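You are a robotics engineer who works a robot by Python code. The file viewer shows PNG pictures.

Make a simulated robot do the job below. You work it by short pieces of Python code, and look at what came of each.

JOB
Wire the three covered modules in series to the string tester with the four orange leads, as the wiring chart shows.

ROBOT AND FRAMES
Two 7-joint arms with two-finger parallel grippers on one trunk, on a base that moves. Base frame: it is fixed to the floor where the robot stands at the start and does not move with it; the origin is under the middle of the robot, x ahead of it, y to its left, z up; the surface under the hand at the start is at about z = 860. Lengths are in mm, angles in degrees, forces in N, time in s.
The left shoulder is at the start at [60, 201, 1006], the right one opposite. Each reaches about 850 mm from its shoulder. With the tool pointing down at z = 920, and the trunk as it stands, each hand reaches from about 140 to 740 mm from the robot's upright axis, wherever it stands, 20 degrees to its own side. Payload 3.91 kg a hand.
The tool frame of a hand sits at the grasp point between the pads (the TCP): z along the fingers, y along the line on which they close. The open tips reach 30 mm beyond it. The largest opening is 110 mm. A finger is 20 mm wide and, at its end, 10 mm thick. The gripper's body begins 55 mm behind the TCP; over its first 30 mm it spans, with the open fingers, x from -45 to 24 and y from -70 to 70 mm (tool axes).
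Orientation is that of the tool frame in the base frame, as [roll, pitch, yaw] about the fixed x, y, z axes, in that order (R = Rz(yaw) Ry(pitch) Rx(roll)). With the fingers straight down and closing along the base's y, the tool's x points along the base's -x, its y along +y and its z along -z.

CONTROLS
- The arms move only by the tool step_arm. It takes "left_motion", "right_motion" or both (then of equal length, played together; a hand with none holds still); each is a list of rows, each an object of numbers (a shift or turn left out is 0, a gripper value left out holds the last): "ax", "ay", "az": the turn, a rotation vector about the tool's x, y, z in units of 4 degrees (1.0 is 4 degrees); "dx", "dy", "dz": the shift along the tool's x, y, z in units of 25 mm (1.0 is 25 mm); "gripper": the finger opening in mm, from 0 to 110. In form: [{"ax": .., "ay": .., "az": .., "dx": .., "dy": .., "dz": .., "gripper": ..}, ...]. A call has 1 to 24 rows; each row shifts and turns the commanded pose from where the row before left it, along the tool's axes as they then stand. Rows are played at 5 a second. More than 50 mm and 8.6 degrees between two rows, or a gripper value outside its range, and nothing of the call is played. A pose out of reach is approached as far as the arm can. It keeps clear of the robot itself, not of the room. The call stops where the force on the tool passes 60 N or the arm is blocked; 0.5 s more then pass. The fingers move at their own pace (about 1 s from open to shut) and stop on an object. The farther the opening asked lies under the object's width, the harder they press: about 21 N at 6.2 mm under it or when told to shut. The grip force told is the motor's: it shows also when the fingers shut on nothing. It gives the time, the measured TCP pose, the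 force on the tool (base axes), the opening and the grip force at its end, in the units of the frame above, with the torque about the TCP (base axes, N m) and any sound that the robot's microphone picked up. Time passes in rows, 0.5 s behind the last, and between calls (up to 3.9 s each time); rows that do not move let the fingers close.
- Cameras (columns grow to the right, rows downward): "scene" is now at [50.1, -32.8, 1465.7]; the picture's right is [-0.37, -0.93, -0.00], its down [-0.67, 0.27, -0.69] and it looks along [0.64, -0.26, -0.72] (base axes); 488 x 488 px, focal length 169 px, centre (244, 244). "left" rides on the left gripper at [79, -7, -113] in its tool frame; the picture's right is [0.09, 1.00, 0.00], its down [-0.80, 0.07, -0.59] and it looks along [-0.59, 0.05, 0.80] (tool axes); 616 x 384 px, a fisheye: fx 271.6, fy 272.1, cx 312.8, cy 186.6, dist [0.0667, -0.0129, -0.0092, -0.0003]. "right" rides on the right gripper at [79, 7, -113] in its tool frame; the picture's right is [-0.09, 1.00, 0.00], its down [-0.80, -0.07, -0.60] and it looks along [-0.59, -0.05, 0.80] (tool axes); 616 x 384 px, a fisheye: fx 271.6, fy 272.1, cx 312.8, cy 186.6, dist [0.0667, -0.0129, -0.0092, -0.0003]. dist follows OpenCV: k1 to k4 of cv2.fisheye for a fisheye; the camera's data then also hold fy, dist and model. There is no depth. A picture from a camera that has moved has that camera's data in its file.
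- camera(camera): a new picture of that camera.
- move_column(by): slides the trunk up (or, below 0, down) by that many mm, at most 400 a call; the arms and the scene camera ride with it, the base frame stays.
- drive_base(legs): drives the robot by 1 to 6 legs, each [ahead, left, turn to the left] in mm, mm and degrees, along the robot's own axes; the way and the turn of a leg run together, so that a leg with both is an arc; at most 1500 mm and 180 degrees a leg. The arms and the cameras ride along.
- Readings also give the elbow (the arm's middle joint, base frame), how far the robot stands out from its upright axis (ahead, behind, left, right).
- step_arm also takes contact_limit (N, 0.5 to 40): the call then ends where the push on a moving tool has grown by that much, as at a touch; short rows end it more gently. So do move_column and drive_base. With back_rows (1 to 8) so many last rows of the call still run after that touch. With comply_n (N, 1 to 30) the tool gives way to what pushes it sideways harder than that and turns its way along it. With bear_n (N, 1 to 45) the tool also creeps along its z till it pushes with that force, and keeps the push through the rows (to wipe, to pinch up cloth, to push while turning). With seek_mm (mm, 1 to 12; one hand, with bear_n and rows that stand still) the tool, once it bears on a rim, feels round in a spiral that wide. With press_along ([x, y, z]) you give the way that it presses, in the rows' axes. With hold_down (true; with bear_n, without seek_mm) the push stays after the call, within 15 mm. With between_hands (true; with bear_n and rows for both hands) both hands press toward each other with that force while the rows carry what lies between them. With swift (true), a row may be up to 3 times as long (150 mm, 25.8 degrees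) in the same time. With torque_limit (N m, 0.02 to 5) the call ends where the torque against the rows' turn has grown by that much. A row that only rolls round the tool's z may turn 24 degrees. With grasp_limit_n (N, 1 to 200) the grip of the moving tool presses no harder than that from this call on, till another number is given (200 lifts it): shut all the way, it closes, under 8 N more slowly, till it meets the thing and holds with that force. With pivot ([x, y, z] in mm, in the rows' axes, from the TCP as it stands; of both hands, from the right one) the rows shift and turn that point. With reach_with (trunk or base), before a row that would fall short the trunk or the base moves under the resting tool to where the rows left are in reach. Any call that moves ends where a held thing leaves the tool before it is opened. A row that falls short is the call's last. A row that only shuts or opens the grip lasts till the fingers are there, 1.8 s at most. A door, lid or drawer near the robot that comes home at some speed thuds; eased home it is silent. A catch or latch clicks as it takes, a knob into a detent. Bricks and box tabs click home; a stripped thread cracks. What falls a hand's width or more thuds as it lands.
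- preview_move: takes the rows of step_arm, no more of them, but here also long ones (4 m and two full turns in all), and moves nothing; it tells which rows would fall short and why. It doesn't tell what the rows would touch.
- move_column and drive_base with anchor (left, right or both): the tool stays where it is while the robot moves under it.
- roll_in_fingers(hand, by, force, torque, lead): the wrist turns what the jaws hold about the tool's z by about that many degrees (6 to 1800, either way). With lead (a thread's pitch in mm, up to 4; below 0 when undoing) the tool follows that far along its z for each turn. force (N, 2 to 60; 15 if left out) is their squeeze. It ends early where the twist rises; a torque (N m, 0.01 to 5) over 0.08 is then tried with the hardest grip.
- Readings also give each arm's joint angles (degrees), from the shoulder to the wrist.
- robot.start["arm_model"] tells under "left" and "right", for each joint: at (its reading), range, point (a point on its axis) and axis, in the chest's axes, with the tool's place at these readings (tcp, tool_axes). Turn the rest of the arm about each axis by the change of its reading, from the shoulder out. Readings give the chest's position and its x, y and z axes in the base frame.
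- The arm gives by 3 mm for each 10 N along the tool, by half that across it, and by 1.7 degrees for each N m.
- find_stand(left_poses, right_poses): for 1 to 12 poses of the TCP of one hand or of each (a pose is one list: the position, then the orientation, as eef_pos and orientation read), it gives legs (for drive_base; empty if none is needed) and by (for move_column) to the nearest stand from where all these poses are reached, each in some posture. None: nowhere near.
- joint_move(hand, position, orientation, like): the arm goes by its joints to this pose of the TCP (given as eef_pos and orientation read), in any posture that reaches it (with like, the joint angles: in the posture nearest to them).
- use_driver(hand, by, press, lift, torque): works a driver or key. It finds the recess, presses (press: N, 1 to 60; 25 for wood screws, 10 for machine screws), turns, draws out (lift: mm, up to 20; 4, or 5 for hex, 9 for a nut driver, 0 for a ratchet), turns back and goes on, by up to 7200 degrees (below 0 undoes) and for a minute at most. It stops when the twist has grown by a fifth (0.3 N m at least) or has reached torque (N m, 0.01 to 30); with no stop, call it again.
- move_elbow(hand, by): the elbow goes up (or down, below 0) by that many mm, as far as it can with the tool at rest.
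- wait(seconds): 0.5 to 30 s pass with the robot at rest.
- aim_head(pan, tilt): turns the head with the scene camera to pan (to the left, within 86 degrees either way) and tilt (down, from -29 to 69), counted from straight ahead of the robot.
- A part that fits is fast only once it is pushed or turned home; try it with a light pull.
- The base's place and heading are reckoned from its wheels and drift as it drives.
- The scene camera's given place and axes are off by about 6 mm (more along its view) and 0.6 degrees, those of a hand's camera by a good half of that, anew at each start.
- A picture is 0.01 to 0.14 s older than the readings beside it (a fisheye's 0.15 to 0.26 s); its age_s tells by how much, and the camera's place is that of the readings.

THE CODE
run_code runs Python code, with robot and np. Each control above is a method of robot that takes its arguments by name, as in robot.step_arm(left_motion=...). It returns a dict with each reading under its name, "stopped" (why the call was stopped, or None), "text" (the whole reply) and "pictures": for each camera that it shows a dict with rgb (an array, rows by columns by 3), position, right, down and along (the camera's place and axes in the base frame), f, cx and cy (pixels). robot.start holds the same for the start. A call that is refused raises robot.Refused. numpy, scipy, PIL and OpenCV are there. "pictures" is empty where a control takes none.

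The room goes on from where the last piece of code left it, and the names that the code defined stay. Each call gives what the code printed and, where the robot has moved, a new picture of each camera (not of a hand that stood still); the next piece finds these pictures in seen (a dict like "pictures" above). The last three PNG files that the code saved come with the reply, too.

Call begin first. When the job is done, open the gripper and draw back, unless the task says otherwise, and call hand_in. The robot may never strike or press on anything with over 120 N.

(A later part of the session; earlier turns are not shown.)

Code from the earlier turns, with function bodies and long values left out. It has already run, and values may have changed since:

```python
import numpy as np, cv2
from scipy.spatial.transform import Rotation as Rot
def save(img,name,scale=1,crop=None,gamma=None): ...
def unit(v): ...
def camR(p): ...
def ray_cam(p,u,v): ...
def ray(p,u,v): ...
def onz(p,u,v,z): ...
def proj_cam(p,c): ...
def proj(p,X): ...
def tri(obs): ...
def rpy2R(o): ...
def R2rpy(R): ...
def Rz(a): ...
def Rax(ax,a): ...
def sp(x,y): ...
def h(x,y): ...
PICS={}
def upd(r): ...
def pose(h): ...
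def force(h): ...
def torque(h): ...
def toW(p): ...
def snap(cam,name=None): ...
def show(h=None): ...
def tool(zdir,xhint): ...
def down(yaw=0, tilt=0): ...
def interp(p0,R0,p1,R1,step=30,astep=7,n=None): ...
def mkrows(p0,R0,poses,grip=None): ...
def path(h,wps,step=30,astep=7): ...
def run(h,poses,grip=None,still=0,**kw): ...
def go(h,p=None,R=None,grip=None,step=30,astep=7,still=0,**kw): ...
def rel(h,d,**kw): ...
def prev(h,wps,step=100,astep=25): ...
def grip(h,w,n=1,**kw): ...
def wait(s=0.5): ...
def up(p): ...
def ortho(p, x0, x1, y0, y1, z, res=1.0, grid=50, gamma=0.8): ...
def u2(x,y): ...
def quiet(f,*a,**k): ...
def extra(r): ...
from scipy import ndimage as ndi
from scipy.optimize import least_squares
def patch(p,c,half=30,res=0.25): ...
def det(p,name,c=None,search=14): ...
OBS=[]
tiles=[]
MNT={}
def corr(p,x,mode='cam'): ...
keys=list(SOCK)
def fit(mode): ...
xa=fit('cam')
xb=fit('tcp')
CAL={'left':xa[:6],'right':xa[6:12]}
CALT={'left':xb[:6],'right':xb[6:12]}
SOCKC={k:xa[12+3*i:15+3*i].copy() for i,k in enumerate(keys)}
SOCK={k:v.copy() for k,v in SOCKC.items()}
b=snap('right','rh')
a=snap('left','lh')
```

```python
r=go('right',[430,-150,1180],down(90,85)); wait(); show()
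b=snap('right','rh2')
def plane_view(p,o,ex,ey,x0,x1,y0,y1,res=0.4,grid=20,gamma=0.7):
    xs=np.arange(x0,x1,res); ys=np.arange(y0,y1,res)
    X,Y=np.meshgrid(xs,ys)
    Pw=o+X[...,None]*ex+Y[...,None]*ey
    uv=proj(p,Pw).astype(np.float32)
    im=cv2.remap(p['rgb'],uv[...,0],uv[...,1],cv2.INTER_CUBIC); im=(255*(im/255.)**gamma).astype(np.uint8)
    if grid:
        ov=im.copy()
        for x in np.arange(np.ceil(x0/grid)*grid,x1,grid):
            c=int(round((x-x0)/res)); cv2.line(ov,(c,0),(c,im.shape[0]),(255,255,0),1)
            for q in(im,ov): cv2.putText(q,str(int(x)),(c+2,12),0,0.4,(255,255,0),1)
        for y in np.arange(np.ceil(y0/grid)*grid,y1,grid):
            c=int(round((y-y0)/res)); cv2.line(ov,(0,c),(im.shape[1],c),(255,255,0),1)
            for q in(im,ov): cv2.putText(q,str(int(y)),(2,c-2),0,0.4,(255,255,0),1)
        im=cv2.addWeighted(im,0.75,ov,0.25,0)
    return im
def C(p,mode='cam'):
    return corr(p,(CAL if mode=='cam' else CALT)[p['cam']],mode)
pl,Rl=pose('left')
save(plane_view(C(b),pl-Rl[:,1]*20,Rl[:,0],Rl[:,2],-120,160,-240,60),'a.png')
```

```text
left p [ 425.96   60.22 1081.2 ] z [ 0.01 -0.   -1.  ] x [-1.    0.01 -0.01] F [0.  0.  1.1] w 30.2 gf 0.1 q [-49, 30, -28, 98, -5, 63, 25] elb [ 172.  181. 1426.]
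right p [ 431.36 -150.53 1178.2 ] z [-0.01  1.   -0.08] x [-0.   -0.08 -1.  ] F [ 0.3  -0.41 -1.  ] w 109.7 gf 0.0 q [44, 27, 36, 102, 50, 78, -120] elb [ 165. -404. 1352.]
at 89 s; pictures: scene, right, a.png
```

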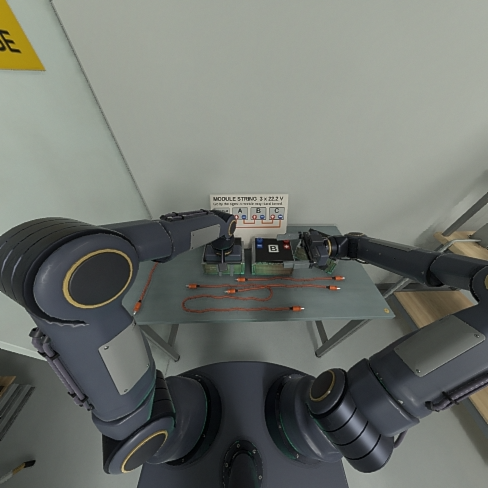

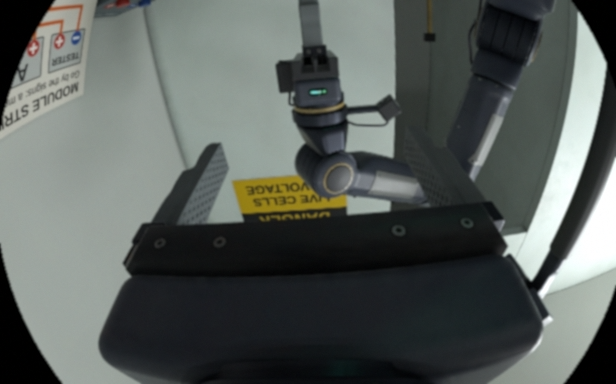

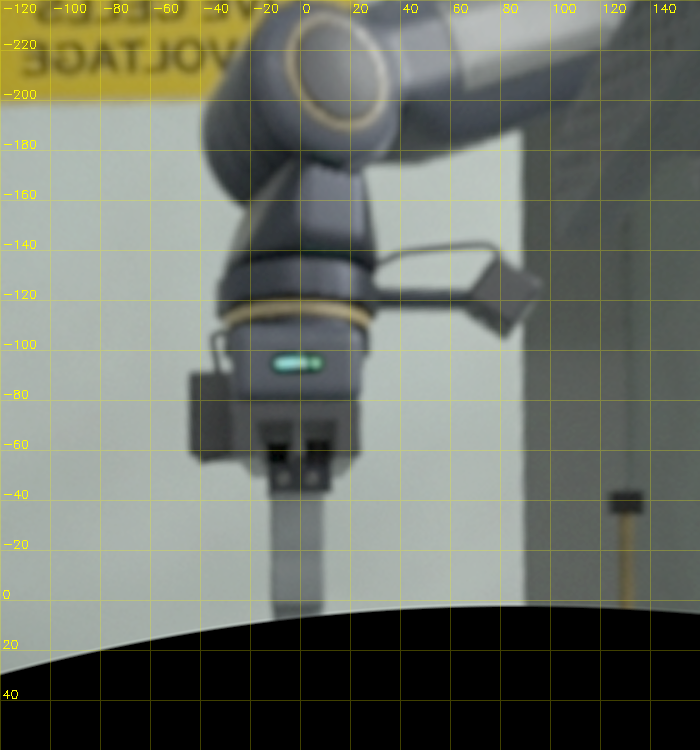

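```python
go('right',[430,-300,1120],down(0,0))
go('left',[400,300,1060],down(0,0),grip=60); go('left',[420,440,960],down(0,0)); wait(); show()
def orange(im):
    f=im.astype(np.float32); r,g,b=f[...,0],f[...,1],f[...,2]
    return (r-b)/(r+g+b+30)
def findplug(p,c,z=871,half=60,res=0.25,name=None):
    c=np.array([c[0],c[1],z],float)
    im,xs,ys=patch(p,c,half,res)
    m=(orange(im)>0.16).astype(np.uint8)
    k=cv2.getStructuringElement(cv2.MORPH_ELLIPSE,(int(13/res)|1,)*2)
    mo=cv2.morphologyEx(m,cv2.MORPH_OPEN,k)
    lab,n=ndi.label(mo)
    if n==0:
        if name: save(im,name,gamma=0.7)
        return None
    cs=[np.array(ndi.center_of_mass(mo,lab,i+1)) for i in range(n)]
    i=int(np.argmin([np.linalg.norm(cc-half/res) for cc in cs]))
    I,J=np.nonzero(lab==i+1); Pn=np.stack([xs[I],ys[J]],1); ctr=Pn.mean(0)
    w,V=np.linalg.eigh(np.cov(Pn.T)); a=V[:,1]
    X,Y=np.meshgrid(xs,ys,indexing='ij')
    def cable(sg):
        t=((X-ctr[0])*a[0]+(Y-ctr[1])*a[1])*sg; s_=-(X-ctr[0])*a[1]+(Y-ctr[1])*a[0]
        sel=(t>22)&(t<29)&(abs(s_)<3)
        return im[sel].mean()
    if cable(1)<cable(-1): a=-a   # boot is dark
    t=(Pn-ctr)@a; s_=(Pn-ctr)@np.array([-a[1],a[0]])
    hd=np.degrees(np.arctan2(a[1],a[0]))
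    o=(255*(im/255.)**0.7).astype(np.uint8)
    px=lambda q:(int((ys[0]-q[1])/res),int((xs[0]-q[0])/res))
    cv2.arrowedLine(o,px(ctr-a*30),px(ctr+a*35),(0,255,0),1,tipLength=0.05); cv2.circle(o,px(ctr),3,(0,255,0),1)
    if name: save(o,name)
    print('plug ctr',ctr,'heading %.1f len %.1f wid %.1f'%(hd,np.ptp(t),np.ptp(s_)))
    return np.array([ctr[0],ctr[1],z]),hd
a=snap('left','p1a')
findplug(C(a),[392,457],name='a.png'); findplug(C(a,'tcp'),[392,457]); findplug(C(PICS['l2']),[392,457]);findplug(C(PICS['l1']),[392,457]);
```

```text
left p [419.51 441.44 960.5 ] z [-0.  0. -1.] x [-1. -0.  0.] F [-0.31  0.19  0.  ] w 60.3 gf 0.0 q [3, 30, -37, 96, 1, 47, -35] elb [ 230.  308. 1378.]
right p [ 426.6  -296.96 1121.4 ] z [-0. -0. -1.] x [-1.  0.  0.] F [ 0.04 -0.09 -0.6 ] w 109.7 gf 0.1 q [22, 12, 24, 95, -26, 75, 8] elb [ 126. -339. 1407.]
plug ctr [389.49 448.93] heading -178.9 len 36.8 wid 19.4
plug ctr [390.21 449.  ] heading -179.1 len 37.8 wid 20.0
plug ctr [390.19 446.02] heading -175.1 len 38.0 wid 28.5
plug ctr [388.38 446.69] heading -174.5 len 40.1 wid 27.4
at 97 s; pictures: scene, right, left, a.png
```

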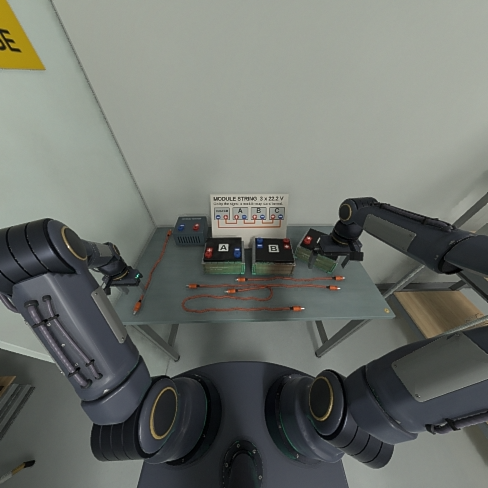

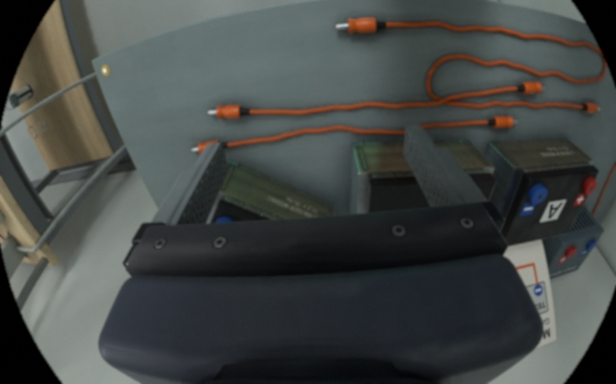

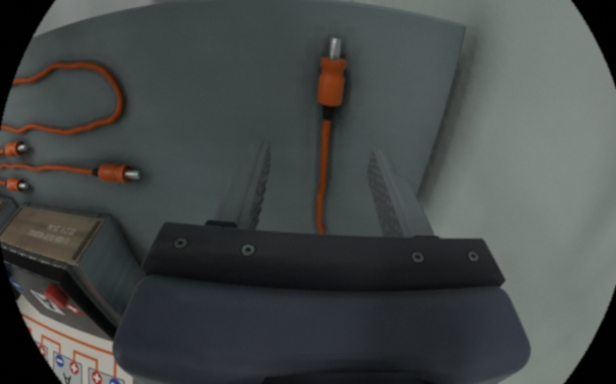

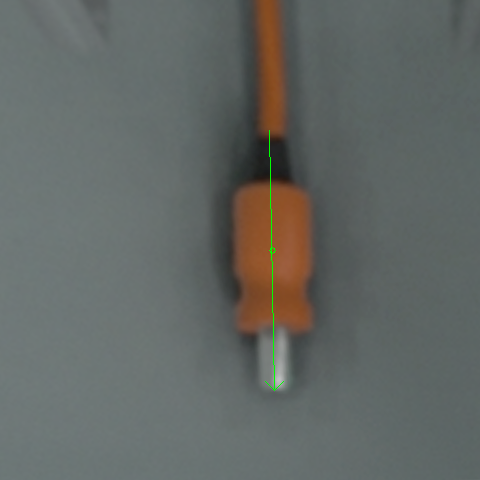

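```python
ZT=860.0
def grasp_pose(ctr,hd,g=45,back=3,clear=1.0,zt=None):
    zt=ZT if zt is None else zt
    R=down(hd+180,-g); a=np.array([np.cos(np.radians(hd)),np.sin(np.radians(hd)),0])
    u=R.T@np.array([0,0,1.])
    Gt=np.array([-10,0,30.])+u*(9.5-clear)
    G=np.array([ctr[0],ctr[1],zt+9.5])-a*back
    return G-R@Gt,R,Gt
def ins_pose(sock,yaw,tip_t,a_t,h=0):
    # tool pose that puts the pin tip h above the socket's top, plug axis straight down
    beta=np.degrees(np.arctan2(a_t[0],a_t[2]))
    R=down(yaw,beta)
    return np.array(sock)+[0,0,h]-R@tip_t,R
pg,Rg,Gt=grasp_pose([390,449],-179)
print(pg,Gt)
a_t=unit([1,0,1]); tip_t=Gt+a_t*37
pi_,Ri=ins_pose(SOCK['A+'],0,tip_t,a_t,20); print(pi_)
prev('left',[(pg+[0,0,70],Rg),(pg,Rg),(pg+[0,0,60],Rg),([380,300,1000],down(0,45)),(pi_,Ri)],step=80,astep=20)
```

```text
[407.14 449.3  889.28] [-3.99  0.   23.99]
[ 567.4   158.67 1055.97]
14 rows: every row is in reach
at 97 s; pictures: scene
```

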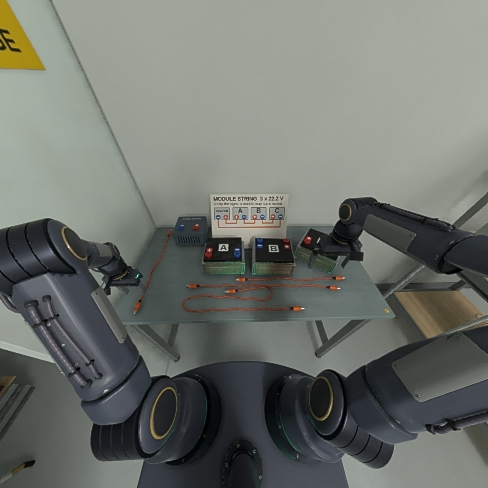

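```python
def fine(h,p,R,tol=0.8,atol=0.4,n=3,**kw):
    for i in range(n):
        p0,R0=pose(h)
        e=np.linalg.norm(p-p0); ae=np.degrees(np.linalg.norm(Rot.from_matrix(R0.T@R).as_rotvec()))
        if e<tol and ae<atol: break
        r=go(h,p,R,step=15,astep=4,**kw)
        if r['stopped']: break
    p0,R0=pose(h); print('err',p0-p,np.degrees(Rot.from_matrix(R.T@R0).as_rotvec()))
go('left',pg+[0,0,70],Rg,grip=45,step=20,astep=5); fine('left',pg+[0,0,35],Rg); wait(); show('left')
a=snap('left','p1b')
findplug(C(a),[390,449],z=869.5,name='a.png'); findplug(C(a,'tcp'),[390,449],z=869.5); findplug(C(PICS['p1a']),[390,449],z=869.5);findplug(C(PICS['p1a'],'tcp'),[390,449],z=869.5);
```

```text
err [ 0.68  0.04 -0.08] [-0.25 -0.2   0.35]
left p [407.73 449.29 924.3 ] z [-0.7  -0.01 -0.71] x [-0.71 -0.01  0.7 ] F [0.65 0.51 0.5 ] w 44.9 gf 0.1 q [8, 59, -38, 64, -7, 92, -29] elb [ 348.  300. 1254.]
plug ctr [386.87 449.41] heading -178.8 len 37.0 wid 19.3
plug ctr [387.6  448.66] heading -179.0 len 37.8 wid 19.6
plug ctr [389.76 449.04] heading -178.9 len 37.1 wid 19.6
plug ctr [390.55 449.16] heading -179.0 len 38.0 wid 20.2
at 102 s; pictures: scene, left, a.png
```

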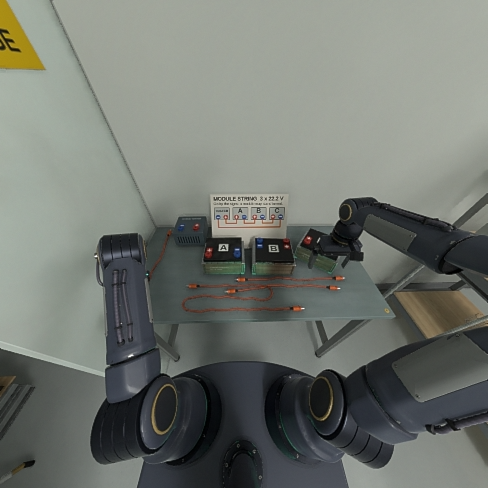

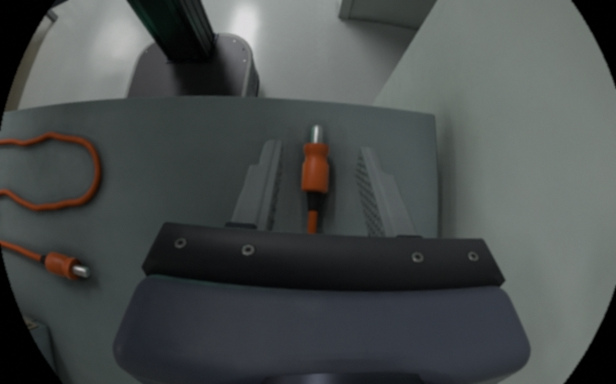

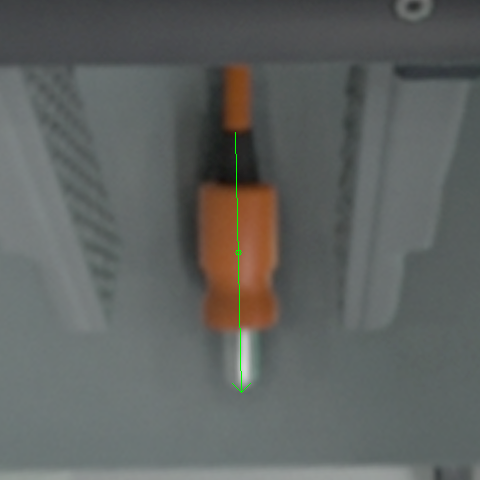

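```python
pg,Rg,Gt=grasp_pose([388,449],-179)
fine('left',pg+[0,0,12],Rg)
r=go('left',pg+[0,0,-7],Rg,step=1.5,contact_limit=3); show('left')
```

```text
err [-1.84  1.07 -1.28] [-0.16 -0.1  -0.14]
  >> stopped in row 10 (left hand): the force on the tool changed by as much as was asked; the commanded pose now lies on the row's line, as far along as the tool got
left p [405.4  449.12 888.3 ] z [-0.71 -0.02 -0.71] x [-0.71 -0.01  0.71] F [ 0.05  0.13 -0.6 ] w 44.9 gf 0.1 q [11, 63, -37, 64, -6, 90, -28] elb [ 360.  305. 1230.]
STOPPED stopped in row 10 (left hand): the force on the tool changed by as much as was asked; the commanded pose now lies on the row's line, as far along as the tool got
at 107 s; pictures: scene, left
```

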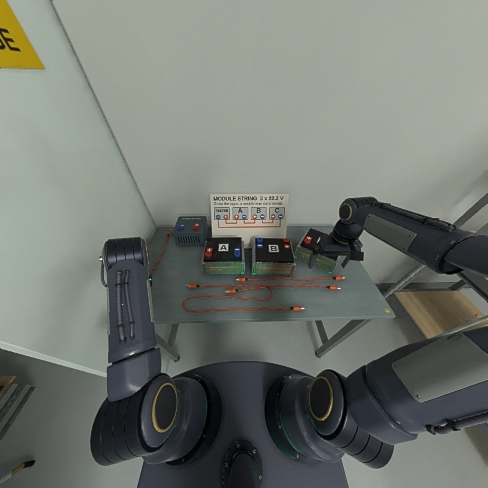

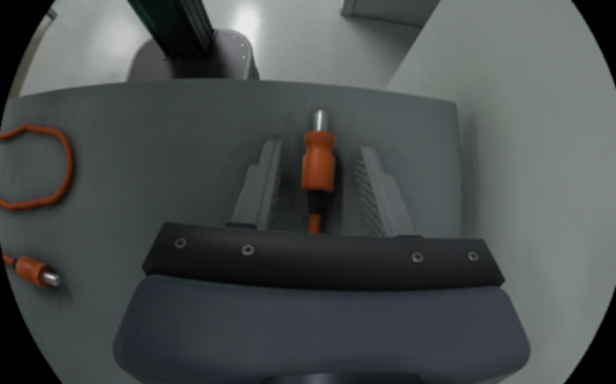

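```python
EST={h:pose(h) for h in('left','right')}
def blend(h,p,R,k=0.35):
    pm,Rm=pose(h)
    if np.linalg.norm(pm-p)>6: k=1
    rv=Rot.from_matrix(R.T@Rm).as_rotvec()
    ka=1 if np.degrees(np.linalg.norm(rv))>2.5 else k
    EST[h]=(p+(pm-p)*k,R@Rot.from_rotvec(rv*ka).as_matrix())
def resync(h=None):
    for hh in([h] if h else['left','right']): EST[hh]=pose(hh)
def path(h,wps,step=30,astep=7):
    p0,R0=EST[h]; out=[]
    for p,R in wps:
        p=p0 if p is None else np.array(p,float); R=R0 if R is None else R
        out+=interp(p0,R0,p,R,step,astep); p0,R0=p,R
    return out
def run(h,poses,grip=None,still=0,**kw):
    i=0; p0,R0=EST[h]
    rows=mkrows(p0,R0,poses,grip)+[{'dx':0.0}]*still
    while i<len(rows):
        r=upd(robot.step_arm(**{h+'_motion':rows[i:i+24]},**kw)); extra(r)
        if r['stopped']: break
        i+=24
    if r['stopped'] or 'bear_n' in kw or 'comply_n' in kw: resync(h)
    else: blend(h,*poses[-1])
    return r
def rel(h,d,**kw):
    return go(h,EST[h][0]+np.array(d,float),None,**kw)
def prev(h,wps,step=100,astep=25):
    p0,R0=EST[h]
    rows=mkrows(p0,R0,path(h,wps,step,astep))
    r=robot.preview_move(**{h+'_motion':rows}); print(len(rows),'rows:',r['text']); return r
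def fine(h,p,R,tol=0.5,atol=0.25,n=3,**kw):
    for i in range(n):
        r=go(h,p,R,step=15,astep=4,**kw)
        if r['stopped']: break
        p0,R0=EST[h]
        if np.linalg.norm(p-p0)<tol and np.degrees(np.linalg.norm(Rot.from_matrix(R0.T@R).as_rotvec()))<atol: break
    p0,R0=pose(h); print('err',p0-p,np.degrees(Rot.from_matrix(R.T@R0).as_rotvec()))
    return r
rel('left',[0,0,0.7])
grip('left',0,3); show('left')
a=snap('left','g1')
rel('left',[0,0,30],step=8); wait(); show('left')
b=snap('left','g1b')
save(np.hstack([x['rgb'][80:240,250:390] for x in(a,b)]),'a.png',4,gamma=0.7)
```

```text
left p [405.25 448.72 889.9 ] z [-0.71 -0.01 -0.71] x [-0.71 -0.01  0.71] F [-0.71  0.12  0.  ] w 17.3 gf 21.1 q [10, 62, -37, 64, -6, 90, -28] elb [ 356.  304. 1232.]
left p [405.72 450.36 919.4 ] z [-0.71 -0.01 -0.71] x [-0.71 -0.01  0.71] F [ 0.44 -0.24 -0.4 ] w 16.9 gf 21.2 q [9, 59, -38, 64, -7, 92, -28] elb [ 349.  303. 1251.]
at 111 s; pictures: scene, left, a.png
```

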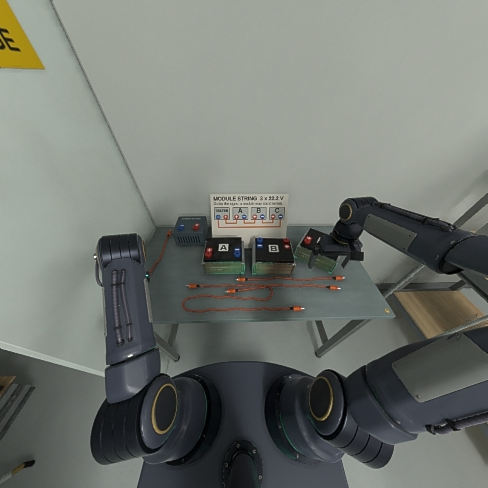

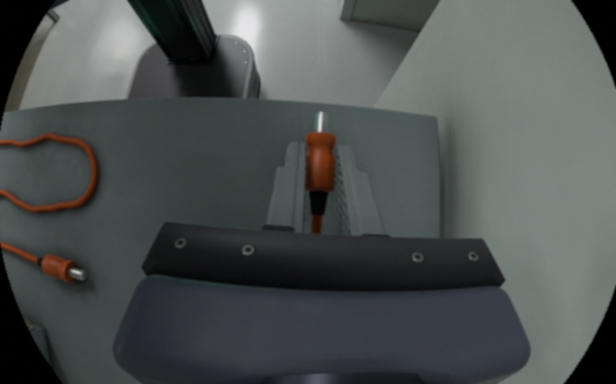

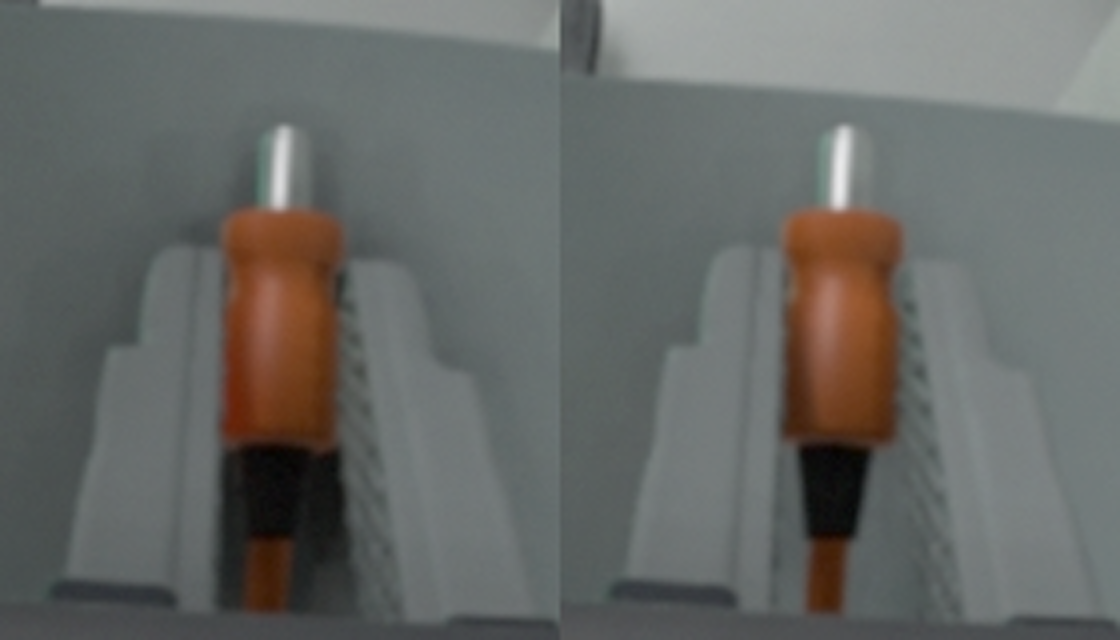

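```python
def cam_tool(h,mode):
    p=dict(PICS['l1' if h=='left' else 'r1'])
    p['position']=MNT[h][0].copy(); p['right'],p['down'],p['along']=MNT[h][1].T
    x={'cam':CAL[h],'tcp':CALT[h],'none':np.zeros(6)}[mode]
    return corr(p,x,'cam')
for mode in('none','cam','tcp'):
    ct=cam_tool('left',mode)
    print(mode,ct['position'],proj(ct,[[10,-9,30],[10,9,30]]).tolist(),proj(ct,[Gt+a_t*t for t in(37,21,-15)]).round(1).tolist())
    print('   open',proj(ct,[[10,-55,30],[10,55,30],[-10,-55,30],[-10,55,30]]).round(1).tolist())
go('left',[390,420,980],down(0,0),step=15,astep=4)
go('left',[370,390,1040],down(0,45),step=15,astep=4); wait(); show('left')
c=snap('scene'); save(c['rgb'],'a.png',5,crop=(100,170,320,340),gamma=0.8)
```

```text
none [  78.42   -7.21 -112.78] [[299.11142745954555, 134.15873650216895], [330.0534405250869, 136.6431908769722]] [[316.2, 103.9], [314.7, 127.8], [310.9, 186.6]]
   open [[221.4, 129.5], [404.8, 144.1], [224.1, 158.6], [396.7, 171.5]]
cam [  82.8   -12.08 -112.54] [[306.25781797688325, 142.4952581297646], [336.7009546093362, 144.79488529923174]] [[322.4, 111.9], [321.2, 135.8], [318.2, 194.1]]
   open [[229.0, 138.0], [409.7, 151.5], [231.5, 166.5], [401.5, 178.1]]
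tcp [  82.42  -12.04 -116.71] [[306.20682147151774, 139.12129126193398], [336.021653144784, 141.422227296119]] [[322.1, 109.5], [320.9, 132.7], [317.8, 189.7]]
   open [[230.5, 134.6], [407.7, 148.2], [232.8, 162.8], [399.8, 174.5]]
left p [ 370.72  391.55 1038.1 ] z [ 0.71  0.   -0.7 ] x [-0.7  -0.01 -0.71] F [-0.31  0.19 -1.  ] w 16.9 gf 20.9 q [3, -4, -38, 133, 73, 15, -117] elb [  37.  317. 1423.]
at 118 s; pictures: scene, left, a.png
```

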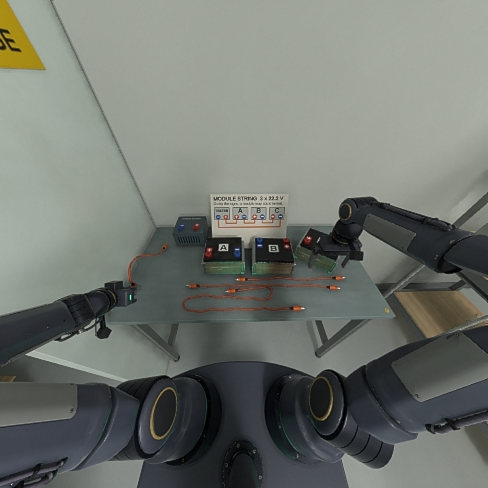

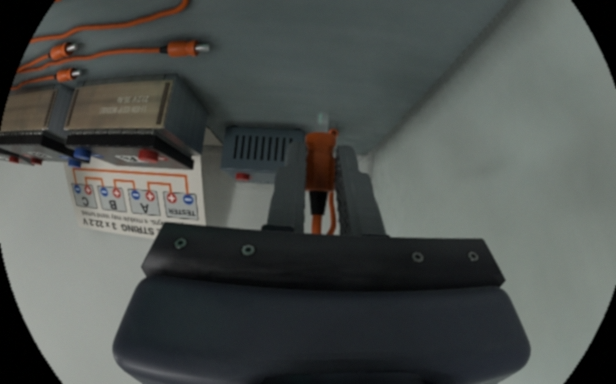

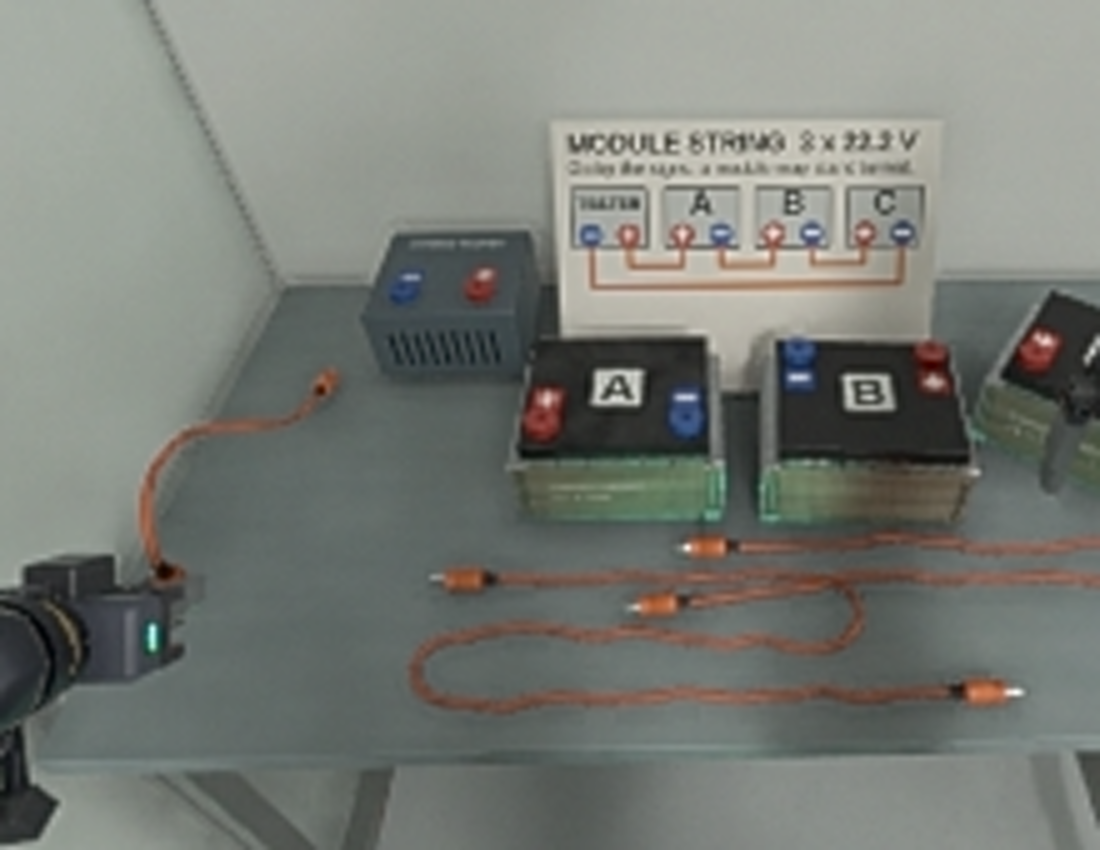

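```python
prev('left',[([350,290,1070],down(-10,45)),([480,200,1070],down(-10,45)),(pi_,Ri)],step=60)
r=go('left',[350,290,1070],down(-10,45),step=12,astep=4); wait(); show('left')
c=snap('scene'); save(c['rgb'],'a.png',5,crop=(100,170,320,340),gamma=0.8)
```

```text
7 rows: every row is in reach
left p [ 349.82  290.82 1071.3 ] z [ 0.7  -0.13 -0.7 ] x [-0.69  0.12 -0.71] F [ 0.31  0.03 -1.2 ] w 16.9 gf 21.2 q [17, -16, -8, 142, 39, 13, -78] elb [ -27.  286. 1419.]
at 121 s; pictures: scene, left, a.png
```

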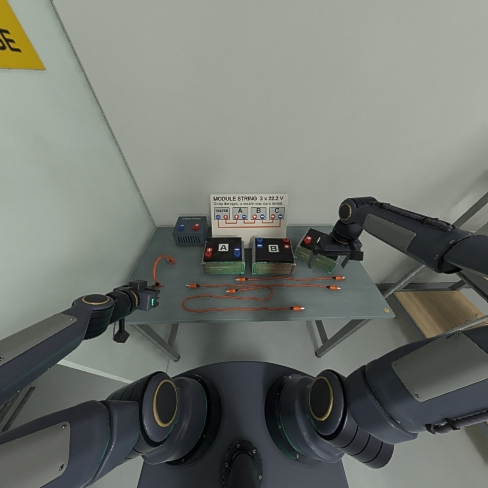

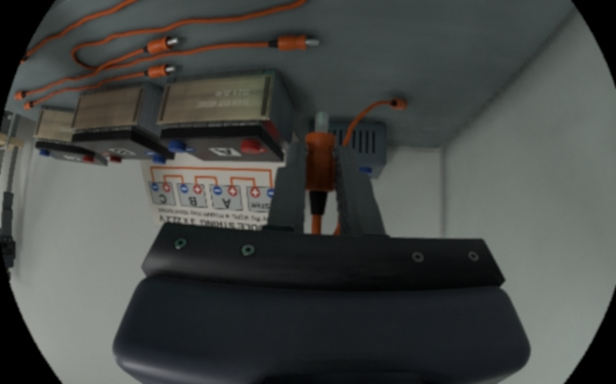

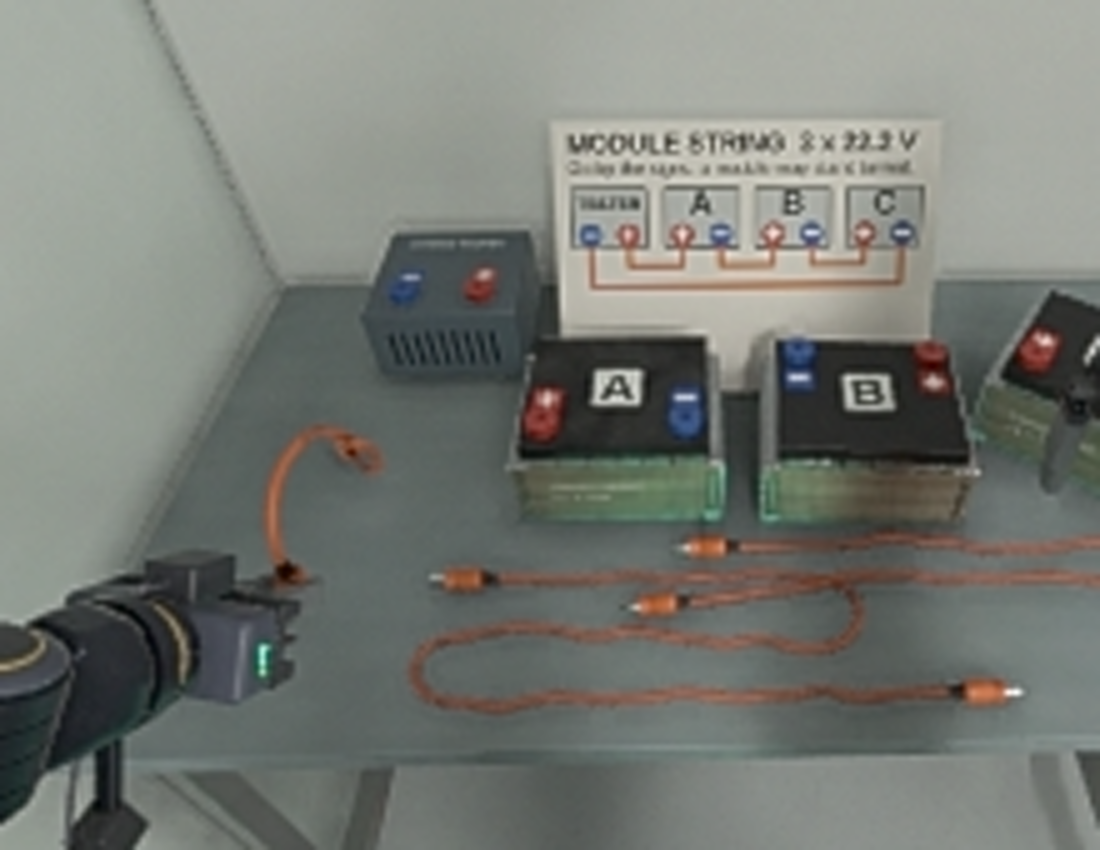

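```python
tip_t=Gt+a_t*37.5
pi_,Ri=ins_pose(SOCK['A+'],0,tip_t,a_t,25)
go('left',[480,200,1075],down(0,45),step=12,astep=4); fine('left',pi_,Ri)
prev('right',[([540,-60,1090],down(90,50))])
go('right',[540,-150,1120],down(90,50)); go('right',[580,0,1080],down(90,50)); wait(); show()
a=snap('left','h1'); b=snap('right','h1r')
def mark(p,pts,col=(0,255,0),sc=4,half=60,ctr=None,gamma=0.7):
    uv=proj(p,np.array(pts)); c=uv.mean(0) if ctr is None else ctr
    x0=int(c[0]-half); y0=int(c[1]-half)
    M=np.array([[sc,0,-sc*x0],[0,sc,-sc*y0]],float)
    im=cv2.warpAffine(p['rgb'],M,(2*half*sc,2*half*sc),flags=cv2.INTER_CUBIC); im=(255*(im/255.)**gamma).astype(np.uint8)
    for q in uv: cv2.drawMarker(im,(int(round((q[0]-x0)*sc)),int(round((q[1]-y0)*sc))),col,cv2.MARKER_CROSS,9,1)
    return cv2.rotate(im,cv2.ROTATE_180) if p['cam']!='scene' else im
def plugpts(h):
    p,R=EST[h]; return [p+R@(tip_t-a_t*t) for t in(0,16,52)]
save(np.hstack([mark(C(x),plugpts('left')+[SOCK['A+']],sc=5) for x in(a,b)]),'a.png')
for x in(a,b):
    d=det(C(x),'A+'); print(d and (d[1],d[3]))
```

```text
err [0.52 0.   0.23] [-0.33 -0.1   0.07]
5 rows: every row is in reach
left p [ 568.9   158.45 1061.4 ] z [ 0.71 -0.   -0.71] x [-0.71 -0.   -0.71] F [-0.07 -0.58  0.1 ] w 16.9 gf 20.8 q [129, -36, 128, 109, 37, 4, -28] elb [ 187.  149. 1420.]
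right p [ 580.68    0.17 1081.1 ] z [ 0.01  0.77 -0.64] x [ 0.   -0.64 -0.77] F [-0.18 -0.08 -0.8 ] w 109.7 gf 0.2 q [14, 54, 44, 71, -6, 57, -75] elb [ 323. -334. 1272.]
(0.9656202793121338, array([588.68, 159.42, 984.83]))
(0.6157245635986328, array([586.18, 157.67, 984.83]))
at 133 s; pictures: scene, right, left, a.png
```

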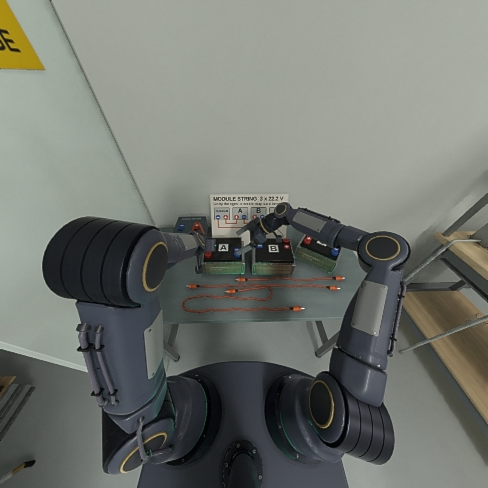

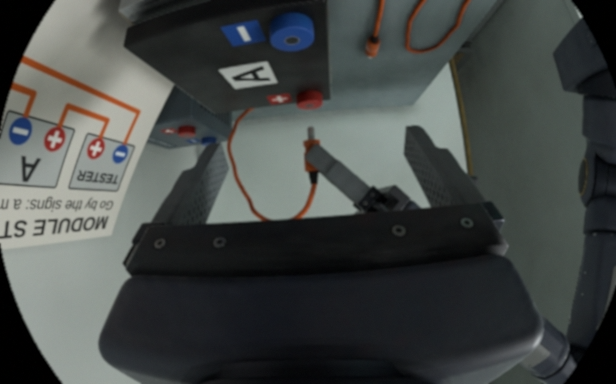

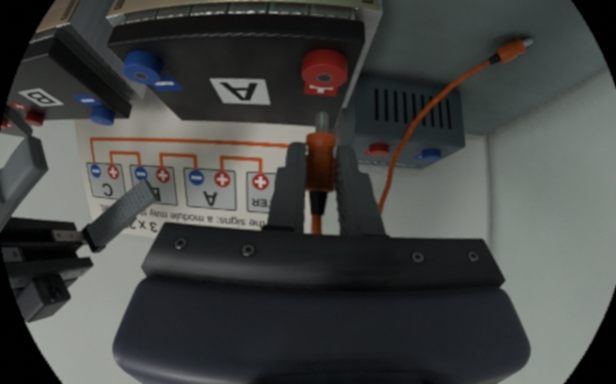

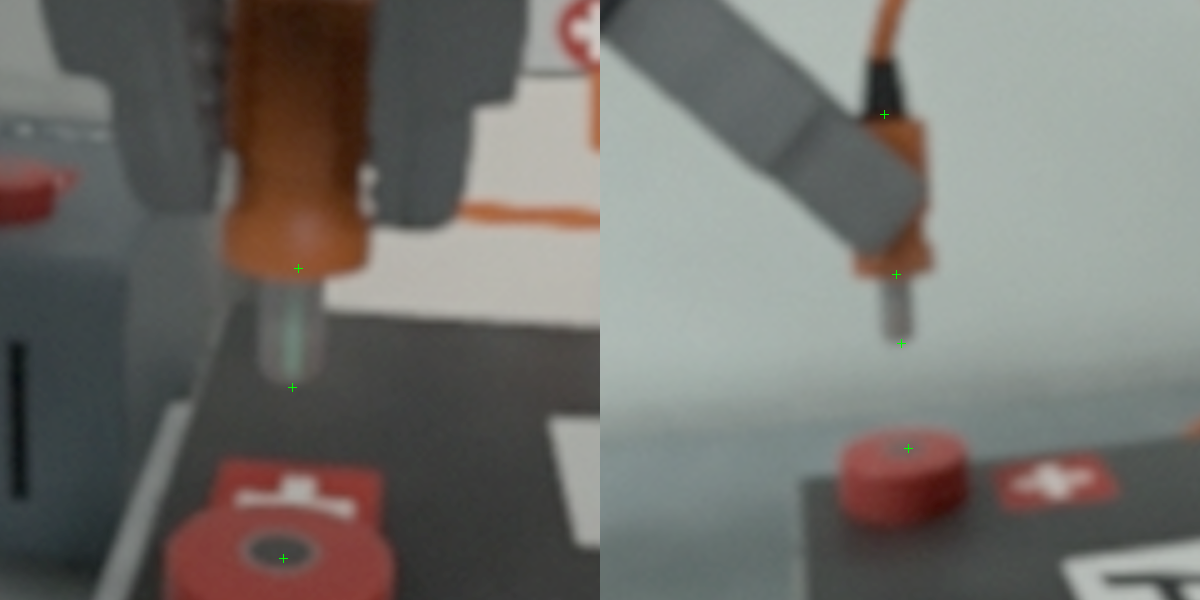

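```python
def tip(h):
    p,R=pose(h); return p+R@tip_t
S=SOCK['A+']+[0,0.4,0]
p5,Ri=ins_pose(S,0,tip_t,a_t,5)
fine('left',p5,Ri); print(tip('left')-S)
r=go('left',p5-[0,0,22],Ri,step=1.0,contact_limit=5); show('left'); print(tip('left')-S)
a=snap('left','i1'); b=snap('right','i1r')
save(np.hstack([mark(C(x),plugpts('left')+[S],sc=5) for x in(a,b)]),'a.png')
```

```text
err [ 0.56 -0.71 -0.27] [ 0.06  0.1  -0.14]
[ 0.47 -0.82  4.69]
  >> stopped in row 14 (left hand): the force on the tool changed by as much as was asked; the commanded pose now lies on the row's line, as far along as the tool got
left p [ 567.82  159.39 1029.2 ] z [ 0.7   0.   -0.71] x [-0.71 -0.   -0.7 ] F [-1.16  0.14 -1.  ] w 16.9 gf 20.8 q [122, -52, 112, 111, 102, 18, -83] elb [ 203.   62. 1382.]
STOPPED stopped in row 14 (left hand): the force on the tool changed by as much as was asked; the commanded pose now lies on the row's line, as far along as the tool got
[ 0.24  0.34 -7.34]
at 138 s; pictures: scene, left, a.png
```

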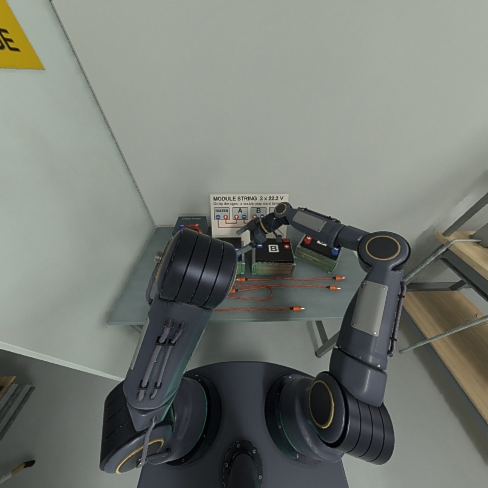

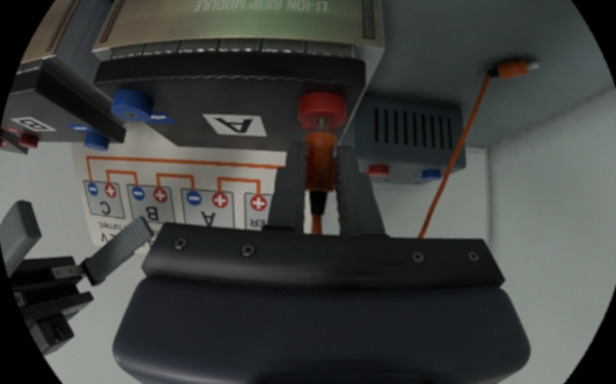

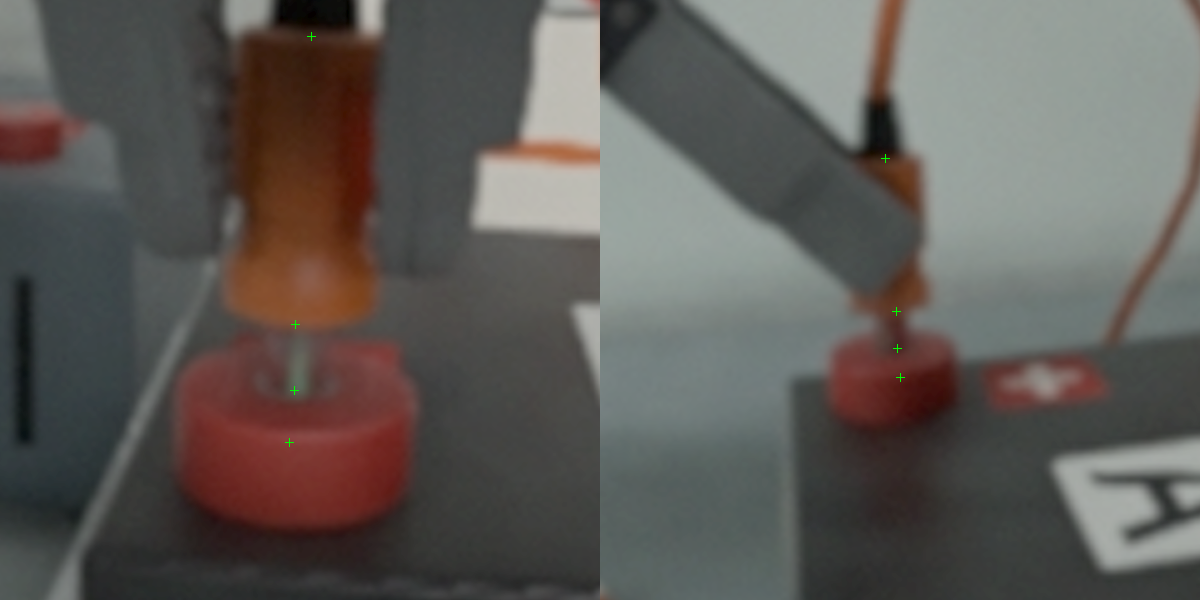

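```python
r=rel('left',[0,0,-16],step=1.0,contact_limit=25); show('left'); print(tip('left')-S)
a=snap('left','i2'); b=snap('right','i2r')
save(np.hstack([mark(C(x),plugpts('left')+[S],sc=5) for x in(a,b)]),'a.png')
```

```text
>> heard: snap
left p [ 567.34  158.73 1020.  ] z [ 0.71  0.   -0.7 ] x [-0.7  -0.   -0.71] F [-2.91  2.31 13.1 ] w 16.9 gf 21.1 q [122, -55, 111, 112, 111, 21, -89] elb [ 210.   48. 1367.]
[  0.49  -0.3  -16.26]
at 141 s; pictures: scene, left, a.png
```

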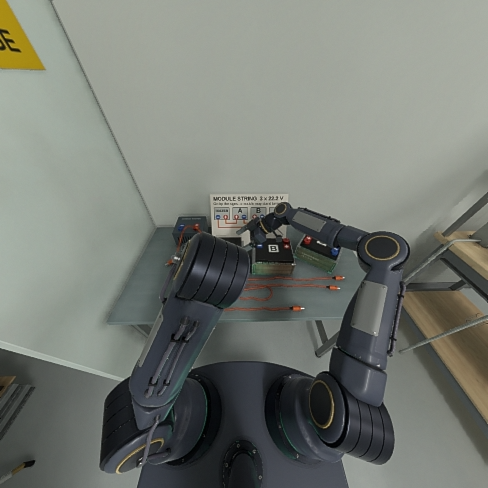

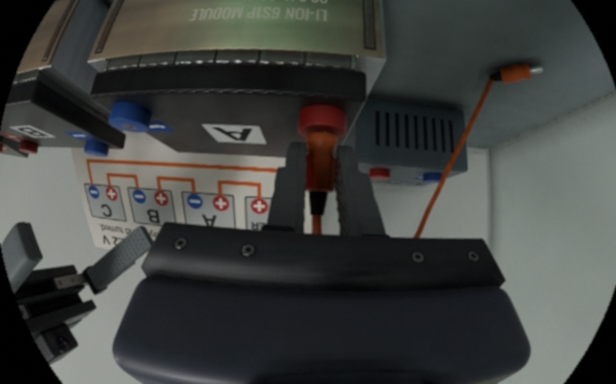

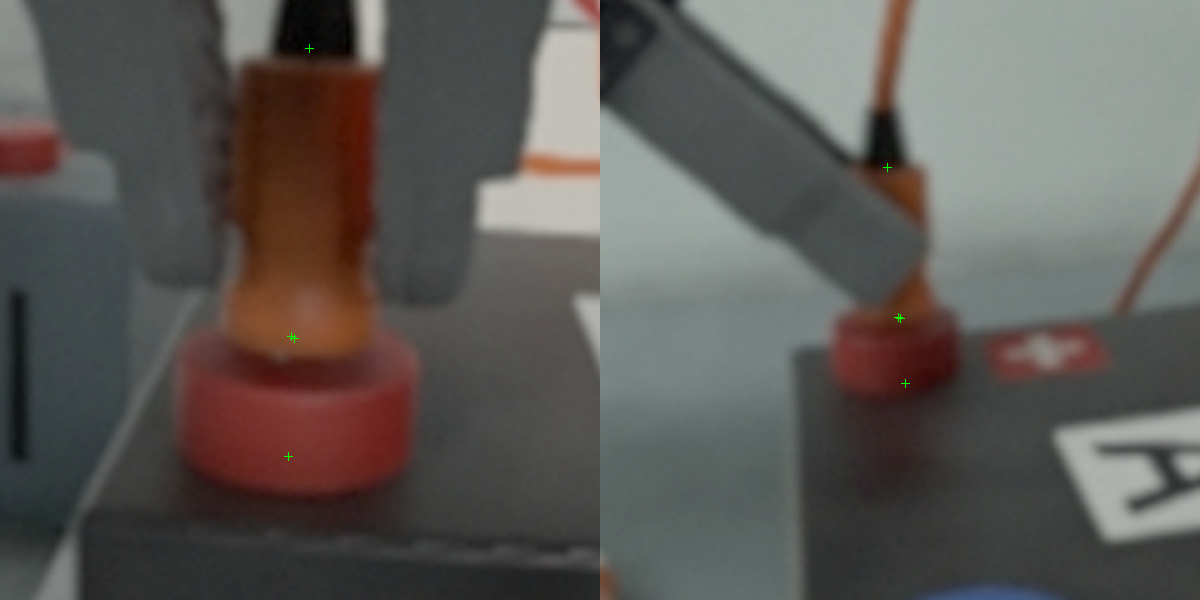

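```python
def nudge(h,d,n=None,**kw):
    d=np.array(d,float); R=pose(h)[1]; n=n or max(1,int(np.ceil(np.linalg.norm(d)/1.0)))
    v=R.T@d/n/25
    rows=[dict(dx=float(v[0]),dy=float(v[1]),dz=float(v[2]))]*n
    if 'contact_limit' not in kw: rows=rows+[{'dx':0.0}]*3
    r=upd(robot.step_arm(**{h+'_motion':rows},**kw)); extra(r); resync(h); return r
for dz in(4,2,1.5):
    nudge('left',[0,0,dz]); print(force('left'),tip('left')-S)
```

```text
[-0.04  2.28  2.8 ] [  0.53  -0.38 -16.4 ]
[-0.44  1.23 -4.6 ] [ -0.26   0.13 -15.41]
[-2.18  0.22 -6.1 ] [ -0.35   0.21 -15.41]
at 145 s; pictures: scene
```

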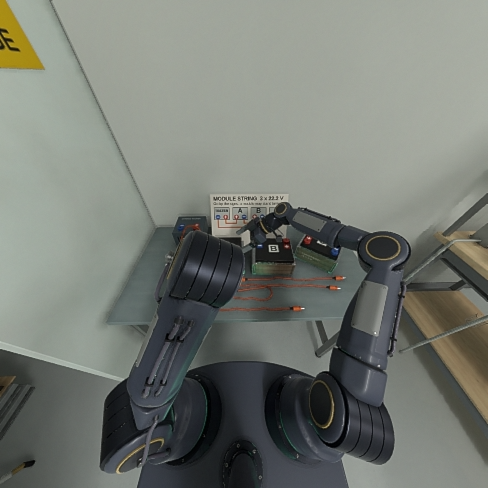

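```python
nudge('left',[0,0,-7]); print(force('left'),tip('left')-S)
nudge('left',[0,0,3.5]); print(force('left'),tip('left')-S)
grip('left',45,2); resync('left')
p,R=EST['left']; go('left',p-R[:,2]*50,R,step=8); wait(); show('left')
a=snap('left','i3'); b=snap('right','i3r')
save(np.hstack([mark(C(x),[S,S+[0,0,36]],sc=5) for x in(a,b)]),'a.png')
```

```text
[-4.17  0.97  9.2 ] [ -0.17   0.11 -15.5 ]
[-3.68  3.05  2.9 ] [ -0.35   0.14 -15.47]
left p [ 534.08  158.53 1053.6 ] z [ 0.7  -0.   -0.71] x [-0.71 -0.   -0.7 ] F [-0.84  0.17  0.2 ] w 45.3 gf 0.0 q [115, -46, 107, 117, 96, 17, -78] elb [ 165.   72. 1398.]
at 153 s; pictures: scene, left, a.png
```

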